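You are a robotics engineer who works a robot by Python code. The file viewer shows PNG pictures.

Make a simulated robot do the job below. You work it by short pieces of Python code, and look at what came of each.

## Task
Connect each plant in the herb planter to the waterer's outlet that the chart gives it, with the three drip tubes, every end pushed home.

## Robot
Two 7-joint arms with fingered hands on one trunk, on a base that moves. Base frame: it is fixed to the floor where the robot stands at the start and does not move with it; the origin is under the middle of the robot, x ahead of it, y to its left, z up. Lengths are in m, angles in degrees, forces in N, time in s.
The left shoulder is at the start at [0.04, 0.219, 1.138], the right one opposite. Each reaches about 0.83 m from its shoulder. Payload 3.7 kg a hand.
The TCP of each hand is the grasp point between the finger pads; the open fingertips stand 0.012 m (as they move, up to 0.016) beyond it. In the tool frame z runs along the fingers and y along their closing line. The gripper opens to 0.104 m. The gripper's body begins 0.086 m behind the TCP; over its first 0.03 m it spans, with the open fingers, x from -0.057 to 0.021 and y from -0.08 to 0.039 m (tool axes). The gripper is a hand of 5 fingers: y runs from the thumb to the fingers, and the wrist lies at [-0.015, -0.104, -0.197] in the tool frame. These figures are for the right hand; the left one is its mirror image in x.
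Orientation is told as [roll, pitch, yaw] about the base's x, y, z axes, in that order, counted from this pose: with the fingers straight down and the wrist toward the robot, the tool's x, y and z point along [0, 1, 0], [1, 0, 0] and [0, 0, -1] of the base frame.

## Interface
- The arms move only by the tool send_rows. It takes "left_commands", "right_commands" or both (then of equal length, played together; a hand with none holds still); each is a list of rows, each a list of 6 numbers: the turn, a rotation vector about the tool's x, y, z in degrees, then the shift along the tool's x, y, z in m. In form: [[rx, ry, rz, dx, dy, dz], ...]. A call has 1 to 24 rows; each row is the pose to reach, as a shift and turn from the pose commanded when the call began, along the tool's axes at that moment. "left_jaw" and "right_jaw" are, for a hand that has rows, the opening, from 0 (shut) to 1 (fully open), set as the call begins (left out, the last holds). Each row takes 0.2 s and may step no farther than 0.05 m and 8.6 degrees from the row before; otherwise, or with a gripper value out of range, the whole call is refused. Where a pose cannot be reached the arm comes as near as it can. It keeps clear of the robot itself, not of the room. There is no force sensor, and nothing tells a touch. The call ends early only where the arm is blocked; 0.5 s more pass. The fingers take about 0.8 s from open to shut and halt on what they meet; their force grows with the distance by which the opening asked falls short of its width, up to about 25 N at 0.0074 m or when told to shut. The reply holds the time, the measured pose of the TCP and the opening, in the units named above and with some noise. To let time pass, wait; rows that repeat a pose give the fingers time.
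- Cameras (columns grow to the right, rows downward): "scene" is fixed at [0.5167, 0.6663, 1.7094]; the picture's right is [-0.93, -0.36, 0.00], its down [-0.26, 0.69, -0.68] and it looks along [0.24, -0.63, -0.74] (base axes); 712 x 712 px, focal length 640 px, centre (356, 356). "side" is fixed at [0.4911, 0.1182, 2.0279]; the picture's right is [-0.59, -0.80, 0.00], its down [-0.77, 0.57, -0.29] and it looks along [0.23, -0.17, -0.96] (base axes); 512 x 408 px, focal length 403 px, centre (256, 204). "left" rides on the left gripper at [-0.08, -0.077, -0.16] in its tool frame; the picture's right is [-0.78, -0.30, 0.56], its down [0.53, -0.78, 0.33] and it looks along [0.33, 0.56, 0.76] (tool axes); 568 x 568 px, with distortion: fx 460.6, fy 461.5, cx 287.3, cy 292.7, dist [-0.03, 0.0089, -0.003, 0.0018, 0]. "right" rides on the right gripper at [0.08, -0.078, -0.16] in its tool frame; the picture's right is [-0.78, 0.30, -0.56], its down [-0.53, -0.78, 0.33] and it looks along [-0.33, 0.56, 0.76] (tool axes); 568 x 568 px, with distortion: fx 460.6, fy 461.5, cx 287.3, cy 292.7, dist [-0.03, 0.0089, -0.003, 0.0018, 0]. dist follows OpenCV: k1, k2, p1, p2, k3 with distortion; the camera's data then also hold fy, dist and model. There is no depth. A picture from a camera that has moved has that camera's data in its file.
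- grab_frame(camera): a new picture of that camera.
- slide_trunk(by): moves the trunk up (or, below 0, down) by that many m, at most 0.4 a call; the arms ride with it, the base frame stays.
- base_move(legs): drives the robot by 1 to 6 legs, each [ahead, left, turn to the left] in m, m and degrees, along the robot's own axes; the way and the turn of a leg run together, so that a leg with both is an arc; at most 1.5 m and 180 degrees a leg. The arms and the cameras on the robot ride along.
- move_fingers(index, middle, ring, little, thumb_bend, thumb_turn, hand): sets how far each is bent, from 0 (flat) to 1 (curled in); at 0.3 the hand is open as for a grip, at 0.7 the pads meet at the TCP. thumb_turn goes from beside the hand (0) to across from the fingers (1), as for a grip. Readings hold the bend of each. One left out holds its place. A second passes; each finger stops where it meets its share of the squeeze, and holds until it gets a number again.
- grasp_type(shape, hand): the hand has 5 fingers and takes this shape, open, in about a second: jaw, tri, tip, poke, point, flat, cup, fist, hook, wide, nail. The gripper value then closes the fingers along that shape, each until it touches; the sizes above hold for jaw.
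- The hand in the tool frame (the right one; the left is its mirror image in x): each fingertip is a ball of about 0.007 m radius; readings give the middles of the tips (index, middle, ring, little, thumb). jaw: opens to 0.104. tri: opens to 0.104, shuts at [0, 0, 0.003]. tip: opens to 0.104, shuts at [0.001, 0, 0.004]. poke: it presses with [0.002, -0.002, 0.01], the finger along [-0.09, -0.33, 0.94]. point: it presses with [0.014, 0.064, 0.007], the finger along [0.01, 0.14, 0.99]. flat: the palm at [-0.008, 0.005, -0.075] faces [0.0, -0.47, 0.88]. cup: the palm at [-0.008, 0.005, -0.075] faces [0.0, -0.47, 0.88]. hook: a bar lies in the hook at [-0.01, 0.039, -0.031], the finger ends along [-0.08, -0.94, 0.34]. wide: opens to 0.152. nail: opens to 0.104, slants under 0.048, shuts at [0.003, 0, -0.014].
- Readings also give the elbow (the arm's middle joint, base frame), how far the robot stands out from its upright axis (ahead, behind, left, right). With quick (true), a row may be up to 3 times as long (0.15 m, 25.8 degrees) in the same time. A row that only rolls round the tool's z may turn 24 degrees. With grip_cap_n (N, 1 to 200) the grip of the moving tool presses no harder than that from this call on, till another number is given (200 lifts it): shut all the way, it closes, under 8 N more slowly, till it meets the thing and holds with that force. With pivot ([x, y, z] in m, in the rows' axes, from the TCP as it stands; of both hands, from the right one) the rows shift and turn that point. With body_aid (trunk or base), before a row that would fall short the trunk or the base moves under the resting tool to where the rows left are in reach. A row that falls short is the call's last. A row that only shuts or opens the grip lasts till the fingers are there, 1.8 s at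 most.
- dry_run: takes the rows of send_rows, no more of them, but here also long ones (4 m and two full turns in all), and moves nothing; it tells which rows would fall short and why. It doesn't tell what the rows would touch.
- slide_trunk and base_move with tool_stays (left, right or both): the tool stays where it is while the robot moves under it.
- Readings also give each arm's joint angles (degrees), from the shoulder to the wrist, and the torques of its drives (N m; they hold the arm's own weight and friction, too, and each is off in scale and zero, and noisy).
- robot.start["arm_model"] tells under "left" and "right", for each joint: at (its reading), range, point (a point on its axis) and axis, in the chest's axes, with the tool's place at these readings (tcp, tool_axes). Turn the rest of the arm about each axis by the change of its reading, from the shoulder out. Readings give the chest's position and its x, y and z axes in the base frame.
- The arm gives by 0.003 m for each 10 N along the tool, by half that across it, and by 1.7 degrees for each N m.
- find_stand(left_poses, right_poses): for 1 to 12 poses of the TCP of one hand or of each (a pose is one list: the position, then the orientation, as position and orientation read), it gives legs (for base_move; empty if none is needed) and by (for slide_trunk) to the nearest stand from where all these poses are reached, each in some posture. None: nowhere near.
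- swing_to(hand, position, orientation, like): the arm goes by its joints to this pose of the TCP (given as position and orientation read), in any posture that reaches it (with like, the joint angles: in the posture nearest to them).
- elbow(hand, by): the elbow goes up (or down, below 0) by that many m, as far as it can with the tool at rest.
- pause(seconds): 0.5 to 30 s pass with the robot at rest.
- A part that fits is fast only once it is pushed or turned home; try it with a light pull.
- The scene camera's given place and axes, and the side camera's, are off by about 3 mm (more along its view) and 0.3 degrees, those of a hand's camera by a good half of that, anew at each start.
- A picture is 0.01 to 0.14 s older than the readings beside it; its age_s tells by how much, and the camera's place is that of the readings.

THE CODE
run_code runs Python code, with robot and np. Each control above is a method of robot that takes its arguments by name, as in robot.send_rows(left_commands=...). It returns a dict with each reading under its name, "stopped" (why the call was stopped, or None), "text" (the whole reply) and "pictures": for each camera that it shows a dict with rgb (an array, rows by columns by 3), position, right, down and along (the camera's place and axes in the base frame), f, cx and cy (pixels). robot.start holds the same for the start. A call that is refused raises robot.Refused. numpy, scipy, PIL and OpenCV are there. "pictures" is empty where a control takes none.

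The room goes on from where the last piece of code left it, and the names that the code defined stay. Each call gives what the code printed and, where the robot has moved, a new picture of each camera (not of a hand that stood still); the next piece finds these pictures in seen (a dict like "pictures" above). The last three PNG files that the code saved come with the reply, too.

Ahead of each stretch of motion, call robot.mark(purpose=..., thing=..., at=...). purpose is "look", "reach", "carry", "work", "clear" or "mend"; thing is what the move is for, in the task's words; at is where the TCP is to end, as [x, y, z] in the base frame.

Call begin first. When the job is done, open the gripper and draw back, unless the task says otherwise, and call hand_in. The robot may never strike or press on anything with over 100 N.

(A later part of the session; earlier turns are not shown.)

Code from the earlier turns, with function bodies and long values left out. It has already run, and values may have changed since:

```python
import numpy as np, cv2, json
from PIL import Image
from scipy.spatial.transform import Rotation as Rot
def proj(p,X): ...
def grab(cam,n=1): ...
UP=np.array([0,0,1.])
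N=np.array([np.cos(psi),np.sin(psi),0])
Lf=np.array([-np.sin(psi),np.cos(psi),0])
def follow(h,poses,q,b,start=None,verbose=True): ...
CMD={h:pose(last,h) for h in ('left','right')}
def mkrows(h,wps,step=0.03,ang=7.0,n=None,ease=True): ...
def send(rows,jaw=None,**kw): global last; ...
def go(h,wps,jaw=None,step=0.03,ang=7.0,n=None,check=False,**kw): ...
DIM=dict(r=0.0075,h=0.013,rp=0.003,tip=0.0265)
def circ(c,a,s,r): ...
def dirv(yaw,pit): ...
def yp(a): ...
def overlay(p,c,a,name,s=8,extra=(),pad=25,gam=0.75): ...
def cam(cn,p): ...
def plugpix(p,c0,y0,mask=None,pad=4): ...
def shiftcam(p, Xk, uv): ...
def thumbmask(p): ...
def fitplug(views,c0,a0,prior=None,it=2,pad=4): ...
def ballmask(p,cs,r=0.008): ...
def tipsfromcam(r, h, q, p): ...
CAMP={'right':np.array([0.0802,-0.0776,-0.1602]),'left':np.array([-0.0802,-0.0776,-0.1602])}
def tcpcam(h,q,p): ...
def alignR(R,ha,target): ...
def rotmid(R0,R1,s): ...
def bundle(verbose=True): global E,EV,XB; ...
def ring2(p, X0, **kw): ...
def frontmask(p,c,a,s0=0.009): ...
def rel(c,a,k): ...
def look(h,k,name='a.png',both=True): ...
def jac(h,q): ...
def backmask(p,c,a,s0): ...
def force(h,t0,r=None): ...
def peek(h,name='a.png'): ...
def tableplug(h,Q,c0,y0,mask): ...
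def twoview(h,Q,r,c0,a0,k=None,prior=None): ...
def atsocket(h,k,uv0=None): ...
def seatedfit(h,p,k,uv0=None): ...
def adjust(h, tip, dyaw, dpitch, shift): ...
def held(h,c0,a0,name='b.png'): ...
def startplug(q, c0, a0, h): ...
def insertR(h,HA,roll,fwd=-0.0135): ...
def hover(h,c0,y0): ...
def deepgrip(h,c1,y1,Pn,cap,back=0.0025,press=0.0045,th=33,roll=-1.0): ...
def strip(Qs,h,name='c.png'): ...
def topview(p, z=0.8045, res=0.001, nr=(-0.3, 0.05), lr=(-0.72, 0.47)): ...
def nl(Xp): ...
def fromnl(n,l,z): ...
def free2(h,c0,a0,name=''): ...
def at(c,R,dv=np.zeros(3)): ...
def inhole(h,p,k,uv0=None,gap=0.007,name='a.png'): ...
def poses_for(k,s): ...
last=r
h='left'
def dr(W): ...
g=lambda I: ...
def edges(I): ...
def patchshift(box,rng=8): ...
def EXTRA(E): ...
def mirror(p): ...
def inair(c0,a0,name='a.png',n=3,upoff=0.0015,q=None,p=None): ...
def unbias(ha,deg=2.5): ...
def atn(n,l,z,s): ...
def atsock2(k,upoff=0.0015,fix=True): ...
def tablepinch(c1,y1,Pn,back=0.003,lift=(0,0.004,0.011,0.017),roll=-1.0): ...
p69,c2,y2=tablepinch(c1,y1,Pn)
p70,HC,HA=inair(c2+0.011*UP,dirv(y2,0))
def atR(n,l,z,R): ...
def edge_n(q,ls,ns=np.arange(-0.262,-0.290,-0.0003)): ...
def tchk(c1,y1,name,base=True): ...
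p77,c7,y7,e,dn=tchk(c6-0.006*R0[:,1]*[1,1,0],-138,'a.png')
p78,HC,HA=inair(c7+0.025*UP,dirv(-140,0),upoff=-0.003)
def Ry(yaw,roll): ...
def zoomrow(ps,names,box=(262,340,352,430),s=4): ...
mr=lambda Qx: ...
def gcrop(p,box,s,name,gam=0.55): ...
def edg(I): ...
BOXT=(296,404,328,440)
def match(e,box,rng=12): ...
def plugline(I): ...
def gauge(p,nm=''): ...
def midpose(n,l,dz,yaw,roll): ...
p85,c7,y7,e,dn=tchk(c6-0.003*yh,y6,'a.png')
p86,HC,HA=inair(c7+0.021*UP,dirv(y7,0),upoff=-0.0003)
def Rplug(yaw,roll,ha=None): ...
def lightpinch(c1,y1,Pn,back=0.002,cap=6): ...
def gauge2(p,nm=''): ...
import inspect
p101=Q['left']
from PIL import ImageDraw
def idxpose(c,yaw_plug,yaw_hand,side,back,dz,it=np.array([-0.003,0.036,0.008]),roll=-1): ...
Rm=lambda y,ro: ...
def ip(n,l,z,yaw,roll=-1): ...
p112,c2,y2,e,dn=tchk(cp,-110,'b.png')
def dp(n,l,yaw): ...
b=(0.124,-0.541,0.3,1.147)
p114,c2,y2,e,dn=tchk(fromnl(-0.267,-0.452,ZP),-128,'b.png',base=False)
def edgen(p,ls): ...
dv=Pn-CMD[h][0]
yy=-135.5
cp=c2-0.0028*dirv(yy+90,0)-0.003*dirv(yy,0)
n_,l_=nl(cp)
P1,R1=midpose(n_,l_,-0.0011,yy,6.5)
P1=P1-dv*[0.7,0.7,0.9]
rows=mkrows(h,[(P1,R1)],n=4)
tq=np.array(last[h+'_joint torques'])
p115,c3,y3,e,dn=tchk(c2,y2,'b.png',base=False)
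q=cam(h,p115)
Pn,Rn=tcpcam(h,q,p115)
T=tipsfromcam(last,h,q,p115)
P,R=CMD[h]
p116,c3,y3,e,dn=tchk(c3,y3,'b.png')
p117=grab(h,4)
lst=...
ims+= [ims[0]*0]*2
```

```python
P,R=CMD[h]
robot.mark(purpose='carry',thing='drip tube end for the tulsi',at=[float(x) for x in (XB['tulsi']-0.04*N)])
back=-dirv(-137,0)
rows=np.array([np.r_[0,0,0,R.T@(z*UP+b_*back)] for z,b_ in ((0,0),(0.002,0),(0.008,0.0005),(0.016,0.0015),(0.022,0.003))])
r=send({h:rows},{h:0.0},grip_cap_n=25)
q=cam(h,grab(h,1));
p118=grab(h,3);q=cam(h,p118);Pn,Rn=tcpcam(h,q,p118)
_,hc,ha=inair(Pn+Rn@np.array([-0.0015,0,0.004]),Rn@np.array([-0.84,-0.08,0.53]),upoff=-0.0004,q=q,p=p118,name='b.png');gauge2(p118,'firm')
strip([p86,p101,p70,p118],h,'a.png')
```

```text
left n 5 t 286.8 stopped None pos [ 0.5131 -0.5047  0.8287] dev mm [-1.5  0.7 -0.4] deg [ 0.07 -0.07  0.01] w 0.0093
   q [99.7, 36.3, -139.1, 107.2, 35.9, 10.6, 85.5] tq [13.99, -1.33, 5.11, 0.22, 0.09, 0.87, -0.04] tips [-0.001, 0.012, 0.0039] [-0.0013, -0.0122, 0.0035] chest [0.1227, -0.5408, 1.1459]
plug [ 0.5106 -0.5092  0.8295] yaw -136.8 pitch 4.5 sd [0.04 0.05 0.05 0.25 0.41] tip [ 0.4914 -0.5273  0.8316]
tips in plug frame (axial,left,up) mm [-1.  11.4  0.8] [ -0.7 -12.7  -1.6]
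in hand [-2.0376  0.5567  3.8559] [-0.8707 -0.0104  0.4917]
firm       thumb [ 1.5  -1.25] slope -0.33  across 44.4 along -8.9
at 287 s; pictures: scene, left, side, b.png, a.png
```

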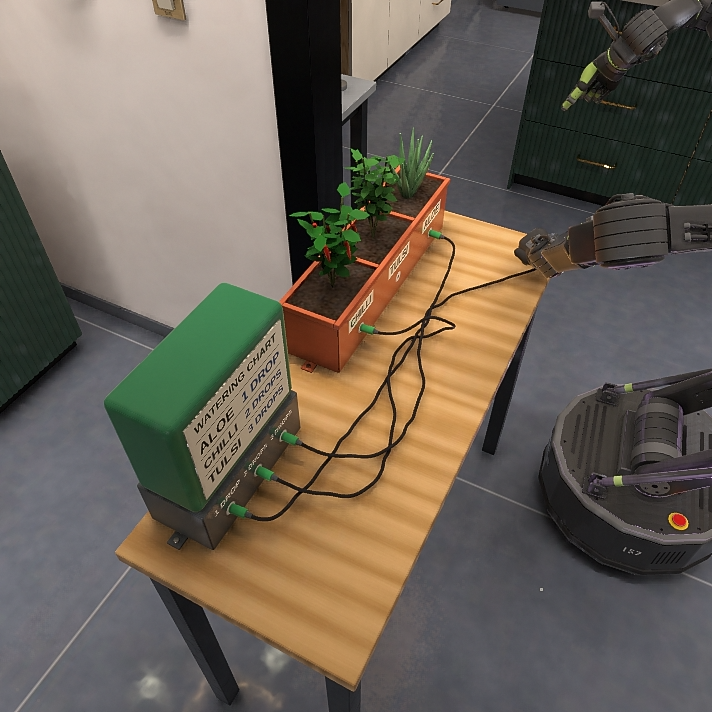

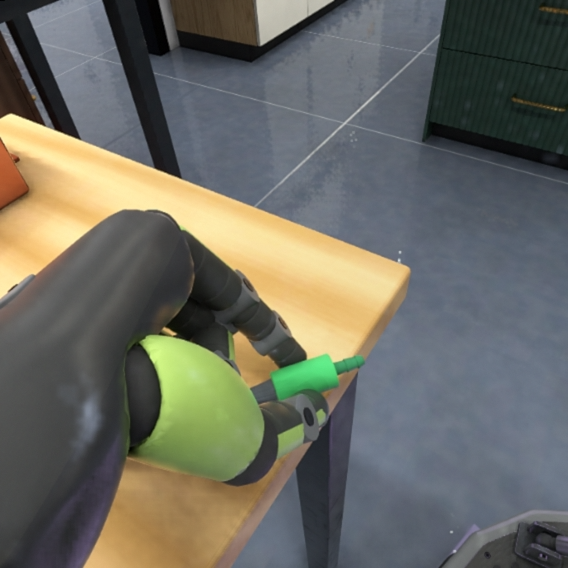

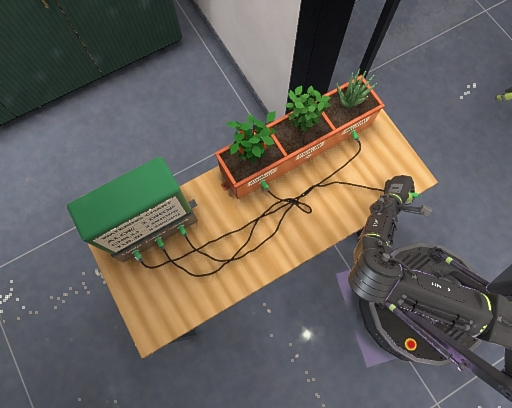

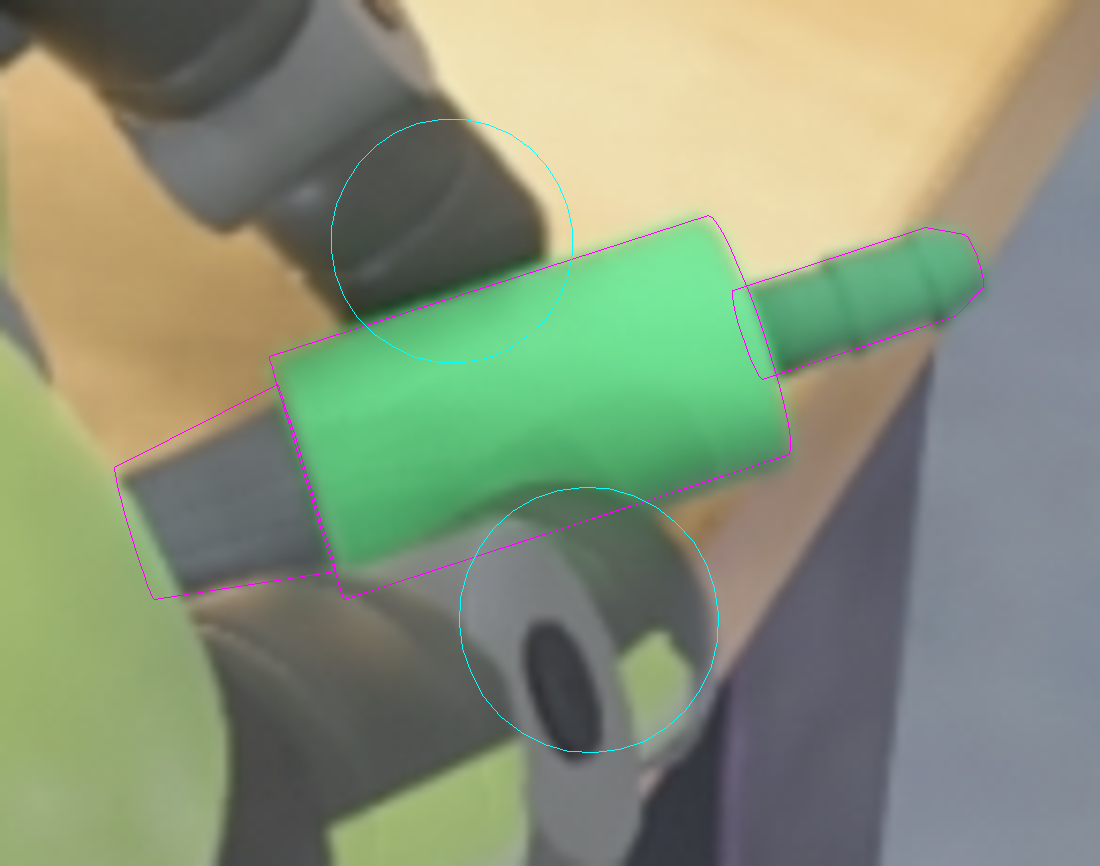

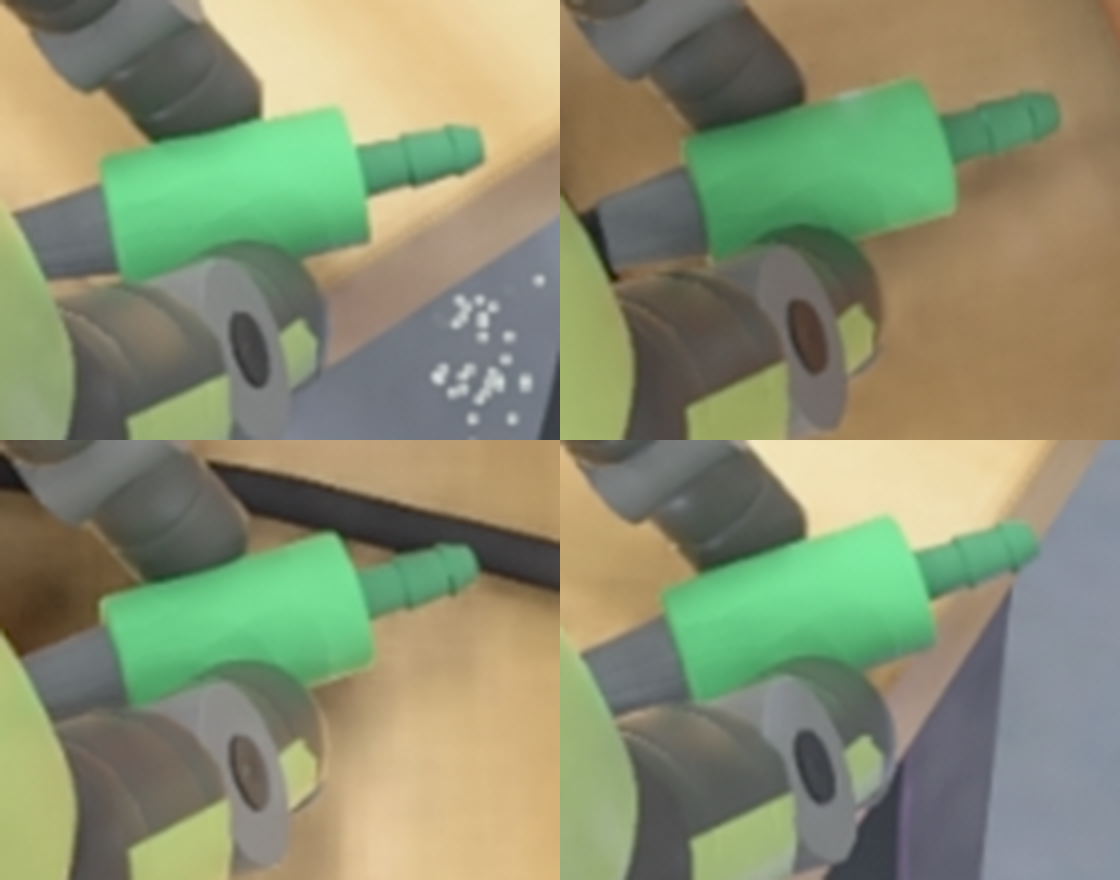

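```python
HC,HA=hc,ha;HAu=unbias(HA,1.5)
S={k:grab(k,6) for k in ['scene','side']}
qs,qd=cam('scene',S['scene']),cam('side',S['side'])
ntu,ltu=nl(XB['tulsi'])[:2]
Rf=Rplug(-6.5,-12)
Pf,_=atR(-0.011,ltu,0.8472,Rf);Cf=Pf+Rf@CAMP[h];print('camera at full press',nl(Cf),Cf[2])
ims=[]
for x,s in ((qs,5),(qd,7)):
    u=proj(x,[Cf])[0];w=int(320/s);x0,y0=int(u[0])-w,int(u[1])-w
    im=Image.fromarray((255*(x['rgb']/255.)**0.7).astype(np.uint8)).crop((x0,y0,x0+2*w,y0+2*w)).resize((640,640),Image.LANCZOS);d=ImageDraw.Draw(im);ss=640/(2*w)
    for rr in (0.02,):
        for ax in (N,Lf,UP):
            t=np.linspace(0,2*np.pi,40);e1=np.cross(ax,[0.3,0.5,0.8]);e1/=np.linalg.norm(e1);e2=np.cross(ax,e1)
            uv=(proj(x,Cf+rr*(np.outer(np.cos(t),e1)+np.outer(np.sin(t),e2)))-[x0,y0])*ss;d.line([tuple(v) for v in uv],fill=(255,0,255))
    ims.append(np.array(im))
Image.fromarray(np.hstack(ims)).save('a.png')
W1=[atR(-0.255,-0.425,0.838,Rplug(-103,-1)),atR(-0.215,-0.385,0.846,Rplug(-61,-7)),atR(-0.160,-0.328,0.851,Rplug(-24,-11))]
rows=mkrows(h,W1,0.014,6);print(len(rows),robot.dry_run(left_commands=rows.tolist())['text'][:230])
follow(h,[(str(i),)+w for i,w in enumerate(W1+[atR(-0.105,-0.275,0.854,Rplug(-8,-12)),atR(-0.043,ltu,0.847,Rf)])],np.array(last[h+'_joint angles']),b)
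```

```text
camera at full press [-0.0277 -0.2694] 1.040416309231554
23 every row is in reach
left fingertips at the last pose, as now bent (base frame): [[0.634, -0.388, 0.85], [0.596, -0.377, 0.9], [0.577, -0.372, 0.899], [0.565, -0.367, 0.897], [0.624, -0.409, 0.855]]
   0 [  74.   52. -102.  123.   34.  -38.   93.] err 0.0000 elbow [ 0.24  0.46 -0.06] wrist [ 0.33  0.19 -0.14]
   1 [ 56.  46. -80. 126.  24. -78. 123.] err 0.0000 elbow [ 0.24  0.43 -0.13] wrist [ 0.32  0.15 -0.13]
   2 [  49.   34.  -64.  114.   20. -102.  139.] err 0.0000 elbow [ 0.25  0.38 -0.17] wrist [ 0.37  0.12 -0.12]
   3 [  47.   27.  -52.   99.   15. -105.  137.] err 0.0000 elbow [ 0.26  0.35 -0.19] wrist [ 0.44  0.13 -0.11]
   4 [ 49.  22. -43.  81.  10. -96. 127.] err 0.0000 elbow [ 0.27  0.32 -0.19] wrist [ 0.51  0.17 -0.12]
at 287 s; pictures: scene, side, a.png
```

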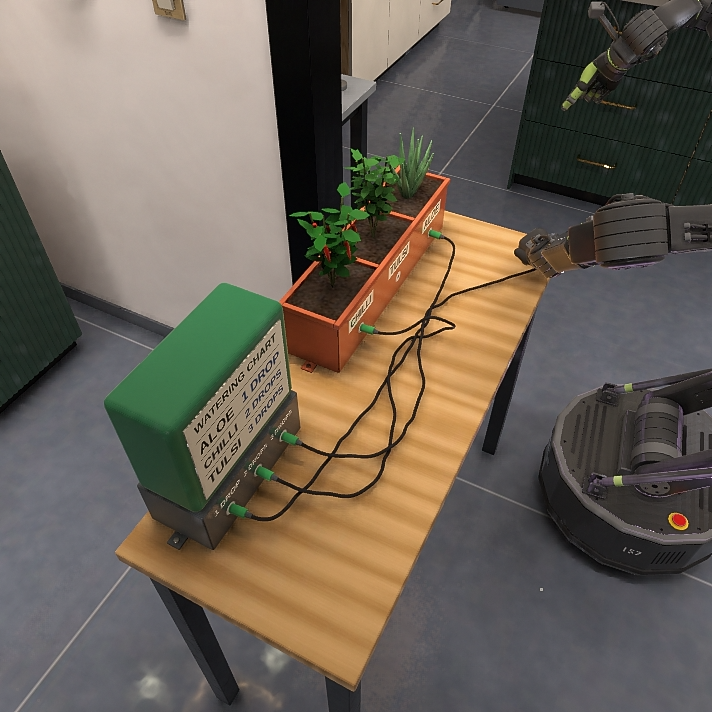

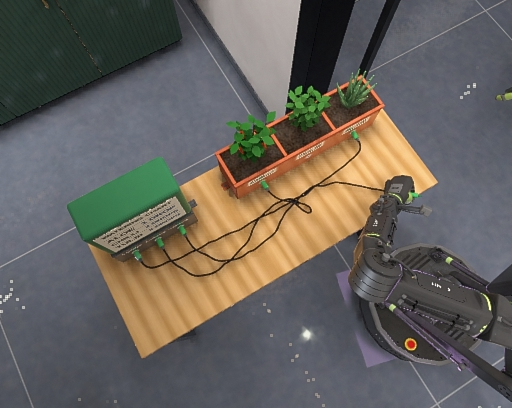

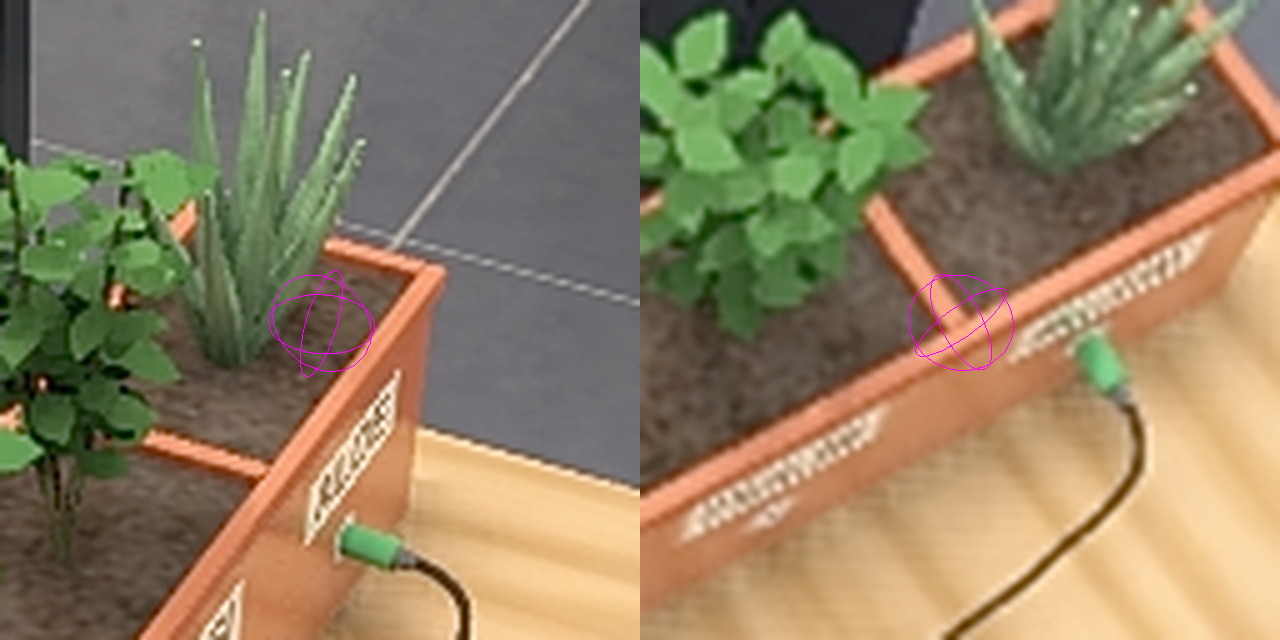

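```python
r=send({h:rows})
Q={k:grab(k,3) for k in ['scene','side','left']}
p119=Q['left'];gauge2(p119,'mid')
im=[topview(cam(k,Q[k]),lr=(-0.62,0.15),nr=(-0.32,0.05),res=0.0006)[0] for k in ['scene','side']]
Image.fromarray(np.vstack(im)).save('a.png')
strip([p118,p119],h,'b.png')
q=cam(h,p119);Pn,Rn=tcpcam(h,q,p119)
_,hc,ha=inair(Pn+Rn@HC,Rn@HA,upoff=-0.0004,q=q,p=p119,name='c.png')
```

```text
left n 23 t 292.2 stopped None pos [ 0.627  -0.3986  0.8553] dev mm [-0.9 -0.3  2. ] deg [ 0.18 -0.04 -0.02] w 0.009
   q [75.8, 37.8, -95.0, 114.5, 37.0, -91.7, 159.4] tq [14.06, 0.04, 5.28, 0.88, -0.85, -0.26, -0.01] tips [-0.001, 0.012, 0.0039] [-0.0013, -0.0122, 0.0035] chest [0.1238, -0.5397, 1.1444]
mid        thumb [ 1.25 -1.5 ] slope -0.31  across 43.5 along -8.7
plug [ 0.6311 -0.3991  0.8525] yaw -25.5 pitch 4.1 sd [0.05 0.03 0.05 0.15 0.51] tip [ 0.6549 -0.4105  0.8544]
tips in plug frame (axial,left,up) mm [-1.9 11.4 -2.6] [ -0.6 -12.3   2.3]
in hand [-2.4026  0.2519  4.0998] [-0.8886 -0.0492  0.4561]
at 292 s; pictures: scene, left, side, a.png, b.png, c.png
```

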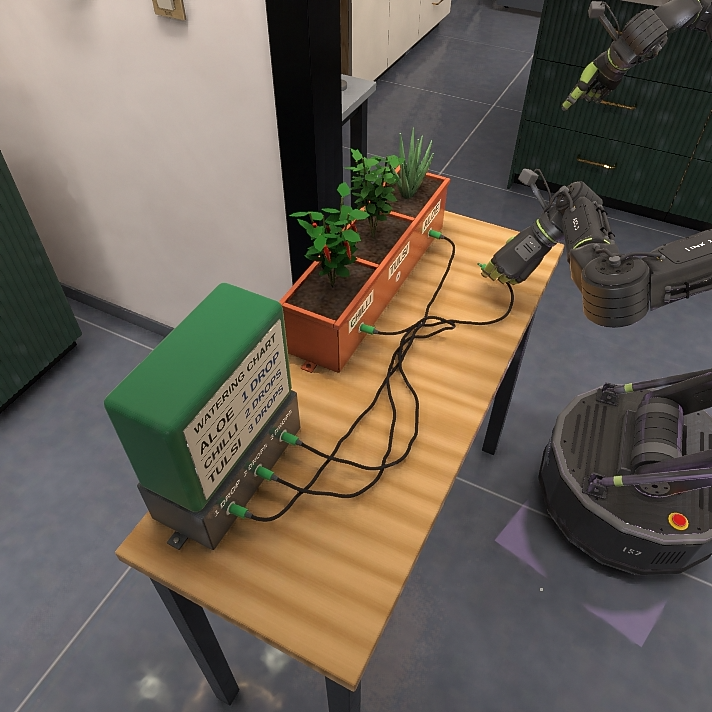

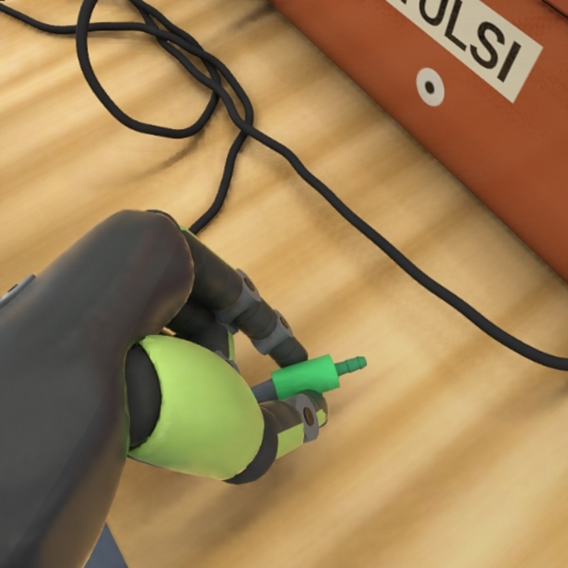

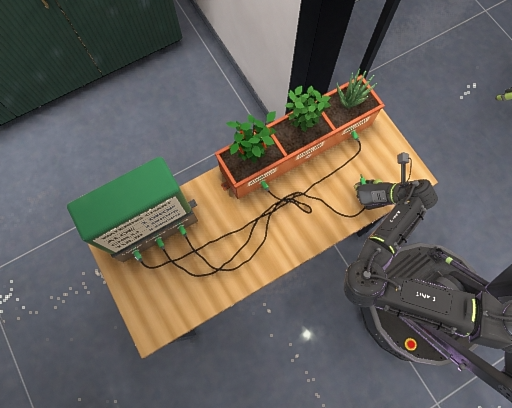

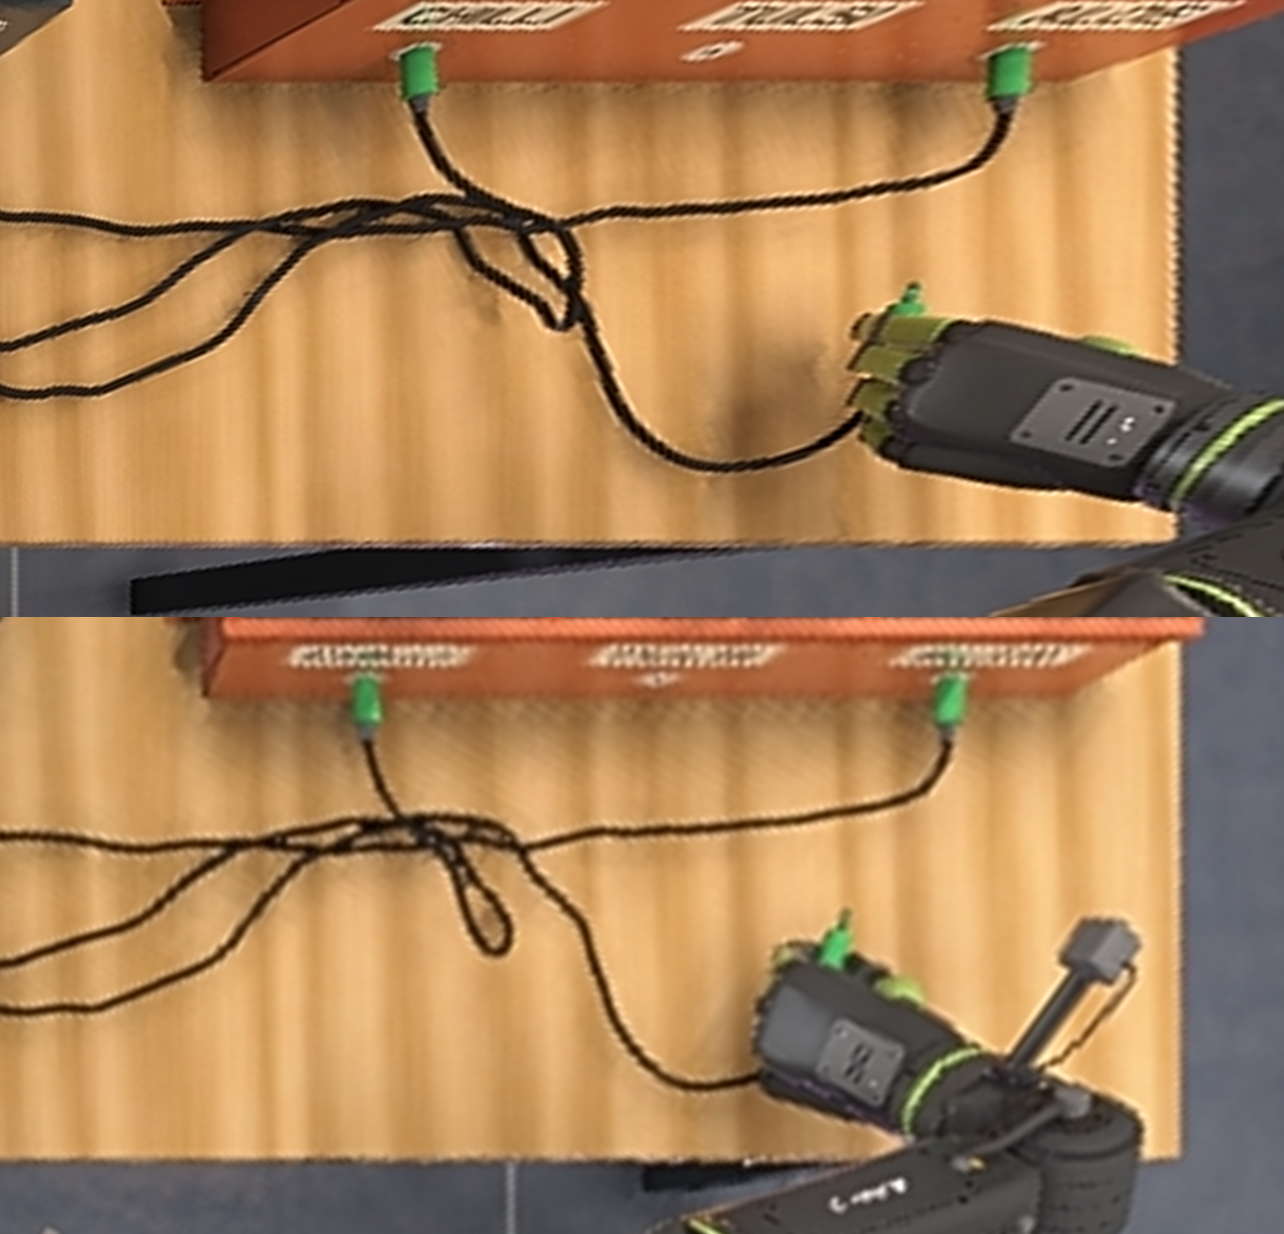

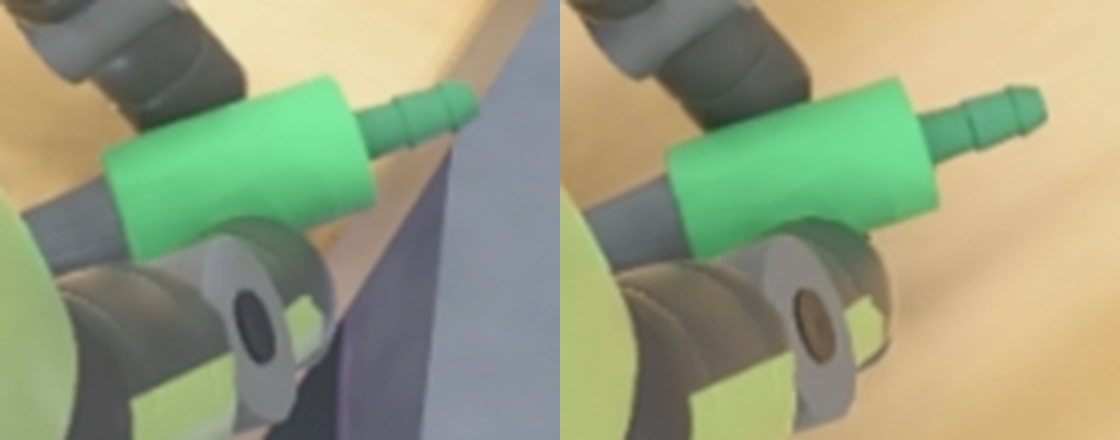

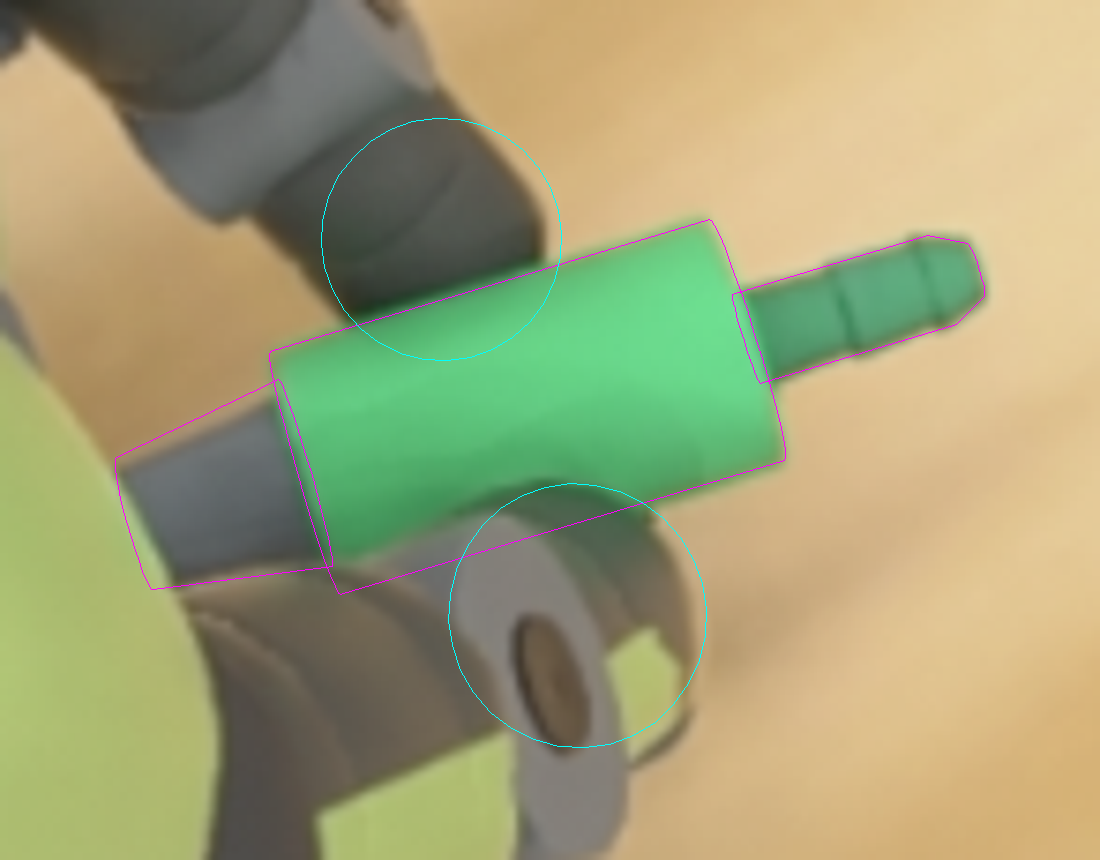

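```python
HC=hc;HA=(HA+ha)/np.linalg.norm(HA+ha);HAu=unbias(HA,1.5)
W2=[atR(-0.105,-0.274,0.853,Rplug(-9,-12)),atR(-0.065,-0.240,0.849,Rplug(-6.5,-12)),atR(-0.041,ltu,0.8462,Rplug(-6.3,-12))]
rows=mkrows(h,W2,0.014,6);print(len(rows),robot.dry_run(left_commands=rows.tolist())['text'][:60])
r=send({h:rows})
Q={k:grab(k,3) for k in ['scene','side','left']}
p120=Q['left'];gauge2(p120,'tulsi')
im=[topview(cam(k,Q[k]),lr=(-0.62,0.15),nr=(-0.32,0.05),res=0.0006)[0] for k in ['scene','side']]
Image.fromarray(np.vstack(im)).save('c.png')
Q,q2,c,a=atsock2('tulsi',upoff=-0.0004)
```

```text
14 every row is in reach
left fingertips at the last pose, as n
left n 14 t 295.3 stopped None pos [ 0.7551 -0.3157  0.8509] dev mm [-1.1 -0.5  2.3] deg [0.04 0.15 0.12] w 0.0091
   q [76.9, 31.2, -90.2, 79.3, 43.6, -84.3, 151.5] tq [16.61, 0.23, 4.9, 0.99, -0.81, -0.08, 0.08] tips [-0.001, 0.012, 0.0039] [-0.0022, -0.0126, 0.0039] chest [0.124, -0.5413, 1.1468]
tulsi      thumb [ 2.75 -2.  ] slope -0.37  across 42.9 along -10.5
cam shift [-0.17  0.73  0.07]
plug [ 0.7609 -0.3149  0.8482] yaw -3.5 pitch 2.7 sd [0.05 0.03 0.05 0.15 0.55] tip [ 0.7874 -0.3165  0.8494]
tips in plug frame (axial,left,up) mm [-1.6 11.4 -2.9] [ -0.7 -12.6   2.7]
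in hand [-2.7274  0.2813  4.205 ] [-0.8936  0.009   0.4487]
tip-hole (n,left,up) mm [-14.14   2.21   2.2 ] centre [-40.58   0.92   0.97] yaw,pitch [2.8 2.7]
at 295 s; pictures: scene, left, side, c.png, a.png, b.png
```

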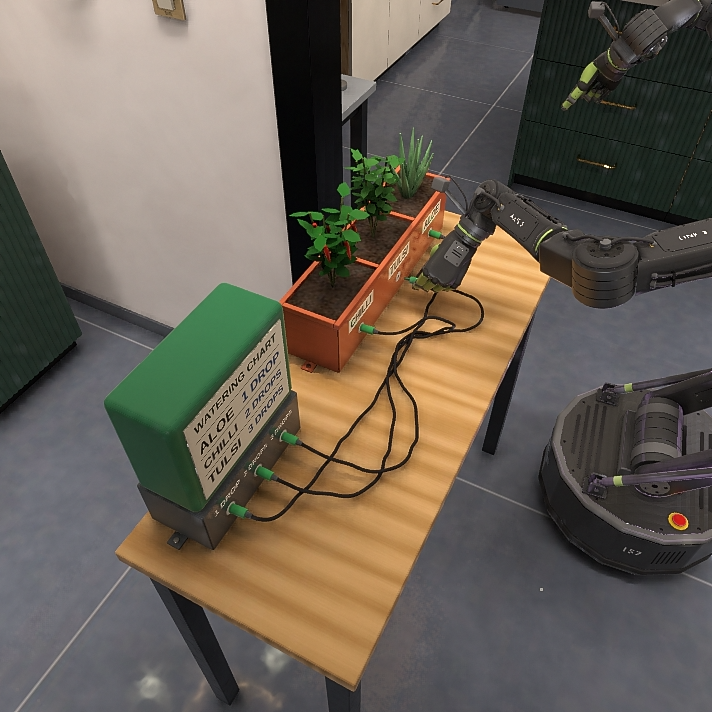

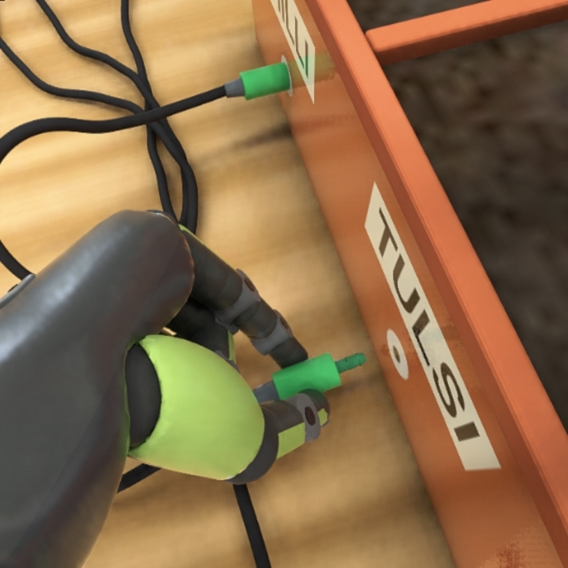

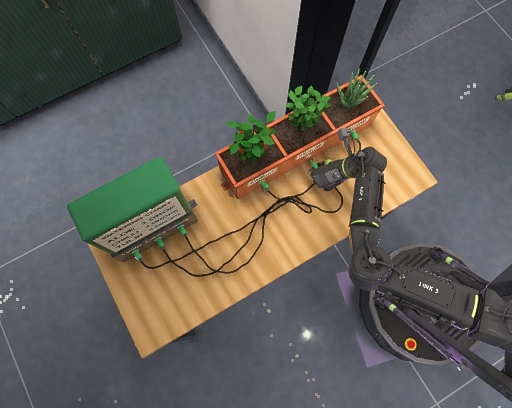

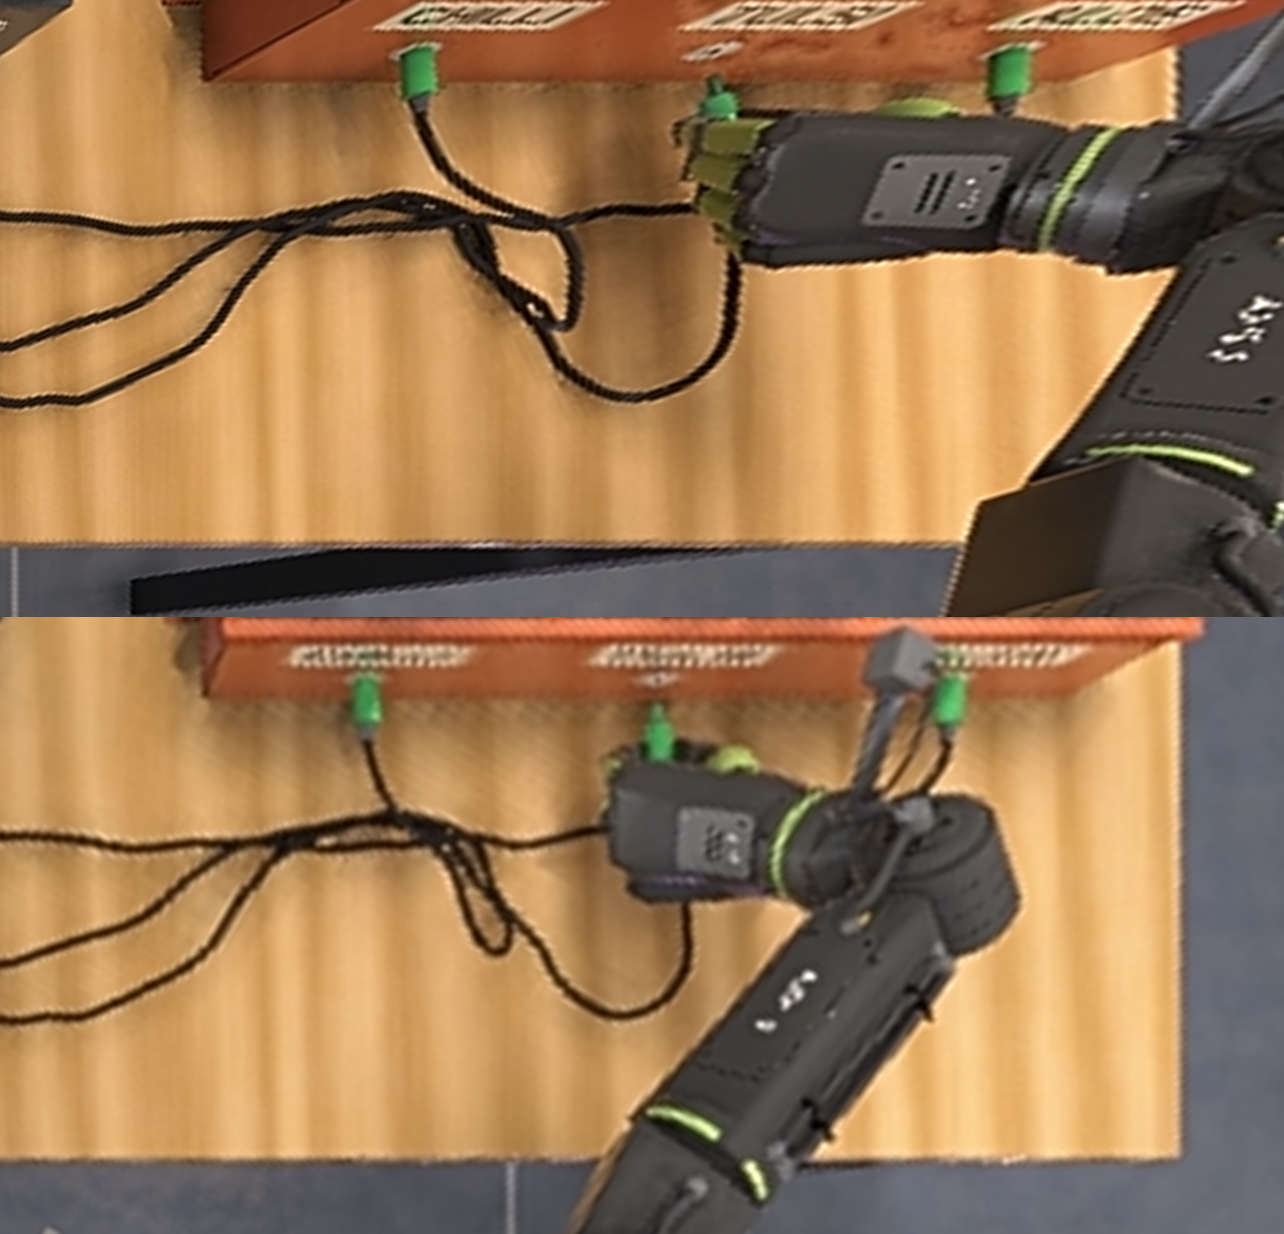

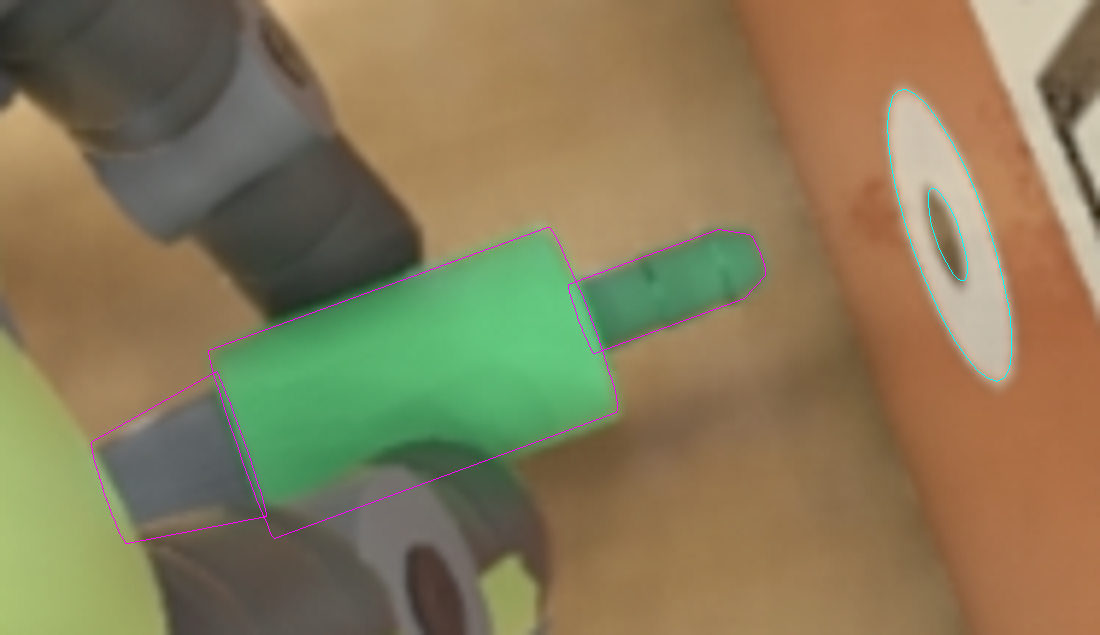

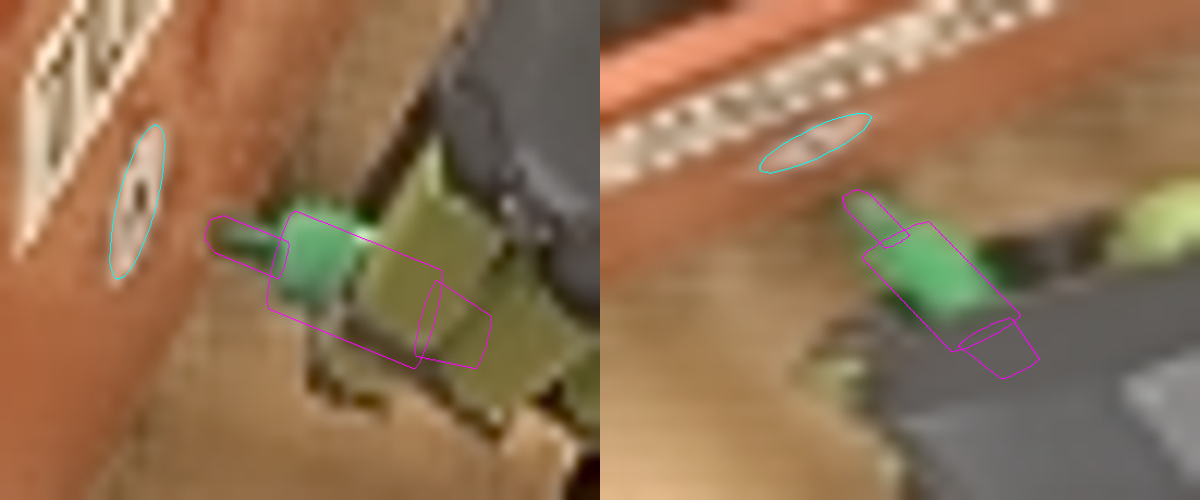

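```python
tcpnow,Rn=tcpcam(h,q2,Q[h])
HC,HA=Rn.T@(c-tcpnow),Rn.T@a
a_=Rn@unbias(HA,1.5);tip=c+a_*DIM['tip'];rel(c,a_,'tulsi')
e=np.array([N,Lf,UP])@(tip-XB['tulsi'])
P,R=adjust(h,tip,-2.7,-1.2,(-0.0053-e[0])*N+(-0.0003-e[1])*Lf-e[2]*UP)
r=go(h,[(P,R)],n=3)
Q,q2,c,a=atsock2('tulsi',upoff=-0.0004);p121=Q[h];gauge2(p121,'t2')
t0=np.array(last['left_joint torques'])
Pn,Rn=tcpcam(h,q2,p121)
S=grab('scene',12);qs=cam('scene',S);uvs=ring2(qs,XB['tulsi']);qs2=shiftcam(qs,XB['tulsi'],uvs);print(uvs,proj(qs,[XB['tulsi']]))
ims=[]
for b_ in (0,1.5,3):
    c_,a_=Pn+Rn@HC,Rn@unbias(HA,b_);rel(c_,a_,'tulsi')
    ims.append(np.array(overlay(qs2,c_,a_,None,extra=[circ(XB['tulsi'],N,0,0.011),circ(XB['tulsi'],N,0,0.0035)],pad=4,s=20).resize((640,480))))
ims.append(np.array(overlay(qs2,c,a,None,extra=[circ(XB['tulsi'],N,0,0.011),circ(XB['tulsi'],N,0,0.0035)],pad=4,s=20).resize((640,480))))
Image.fromarray(np.vstack([np.hstack(ims[:2]),np.hstack(ims[2:])])).save('b.png')
strip([p120,p121],h,'c.png')
```

```text
tip-hole (n,left,up) mm [-14.11   2.07   1.52] centre [-40.58   0.92   0.97] yaw,pitch [2.5 1.2]
left n 3 t 296.3 stopped None pos [ 0.7654 -0.3148  0.8503] dev mm [0.5 2.3 2.6] deg [ 0.02  0.02 -0.21] w 0.0091
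   q [77.1, 30.7, -90.0, 76.9, 44.5, -82.0, 146.9] tq [17.16, 0.45, 5.12, 0.61, -0.7, -0.2, -0.05] tips [-0.001, 0.012, 0.0039] [-0.0022, -0.0126, 0.0039] chest [0.1241, -0.5412, 1.1469]
cam shift [0.73 0.59 0.27]
plug [ 0.7686 -0.3166  0.8478] yaw -5.8 pitch 0.4 sd [0.05 0.03 0.06 0.15 0.52] tip [ 0.7949 -0.3193  0.848 ]
tips in plug frame (axial,left,up) mm [-1.3 11.4 -2.9] [ -0.8 -12.6   2.6]
in hand [-2.672   0.2787  4.1625] [-0.8865  0.0223  0.4622]
tip-hole (n,left,up) mm [-6.3   0.31  0.78] centre [-32.8    0.06   0.6 ] yaw,pitch [0.5 0.4]
t2         thumb [ 3. -2.] slope -0.38  across 43.0 along -10.7
[398.2416 276.3598] [[398.2239 276.3462]]
tip-hole (n,left,up) mm [-6.24  0.04  1.23] centre [-32.73   0.06   0.59] yaw,pitch [-0.   1.4]
tip-hole (n,left,up) mm [-6.23 -0.1   0.55] centre [-32.73   0.06   0.59] yaw,pitch [-0.3 -0.1]
tip-hole (n,left,up) mm [-6.24 -0.24 -0.12] centre [-32.73   0.06   0.59] yaw,pitch [-0.7 -1.5]
at 296 s; pictures: scene, left, side, a.png, b.png, c.png
```

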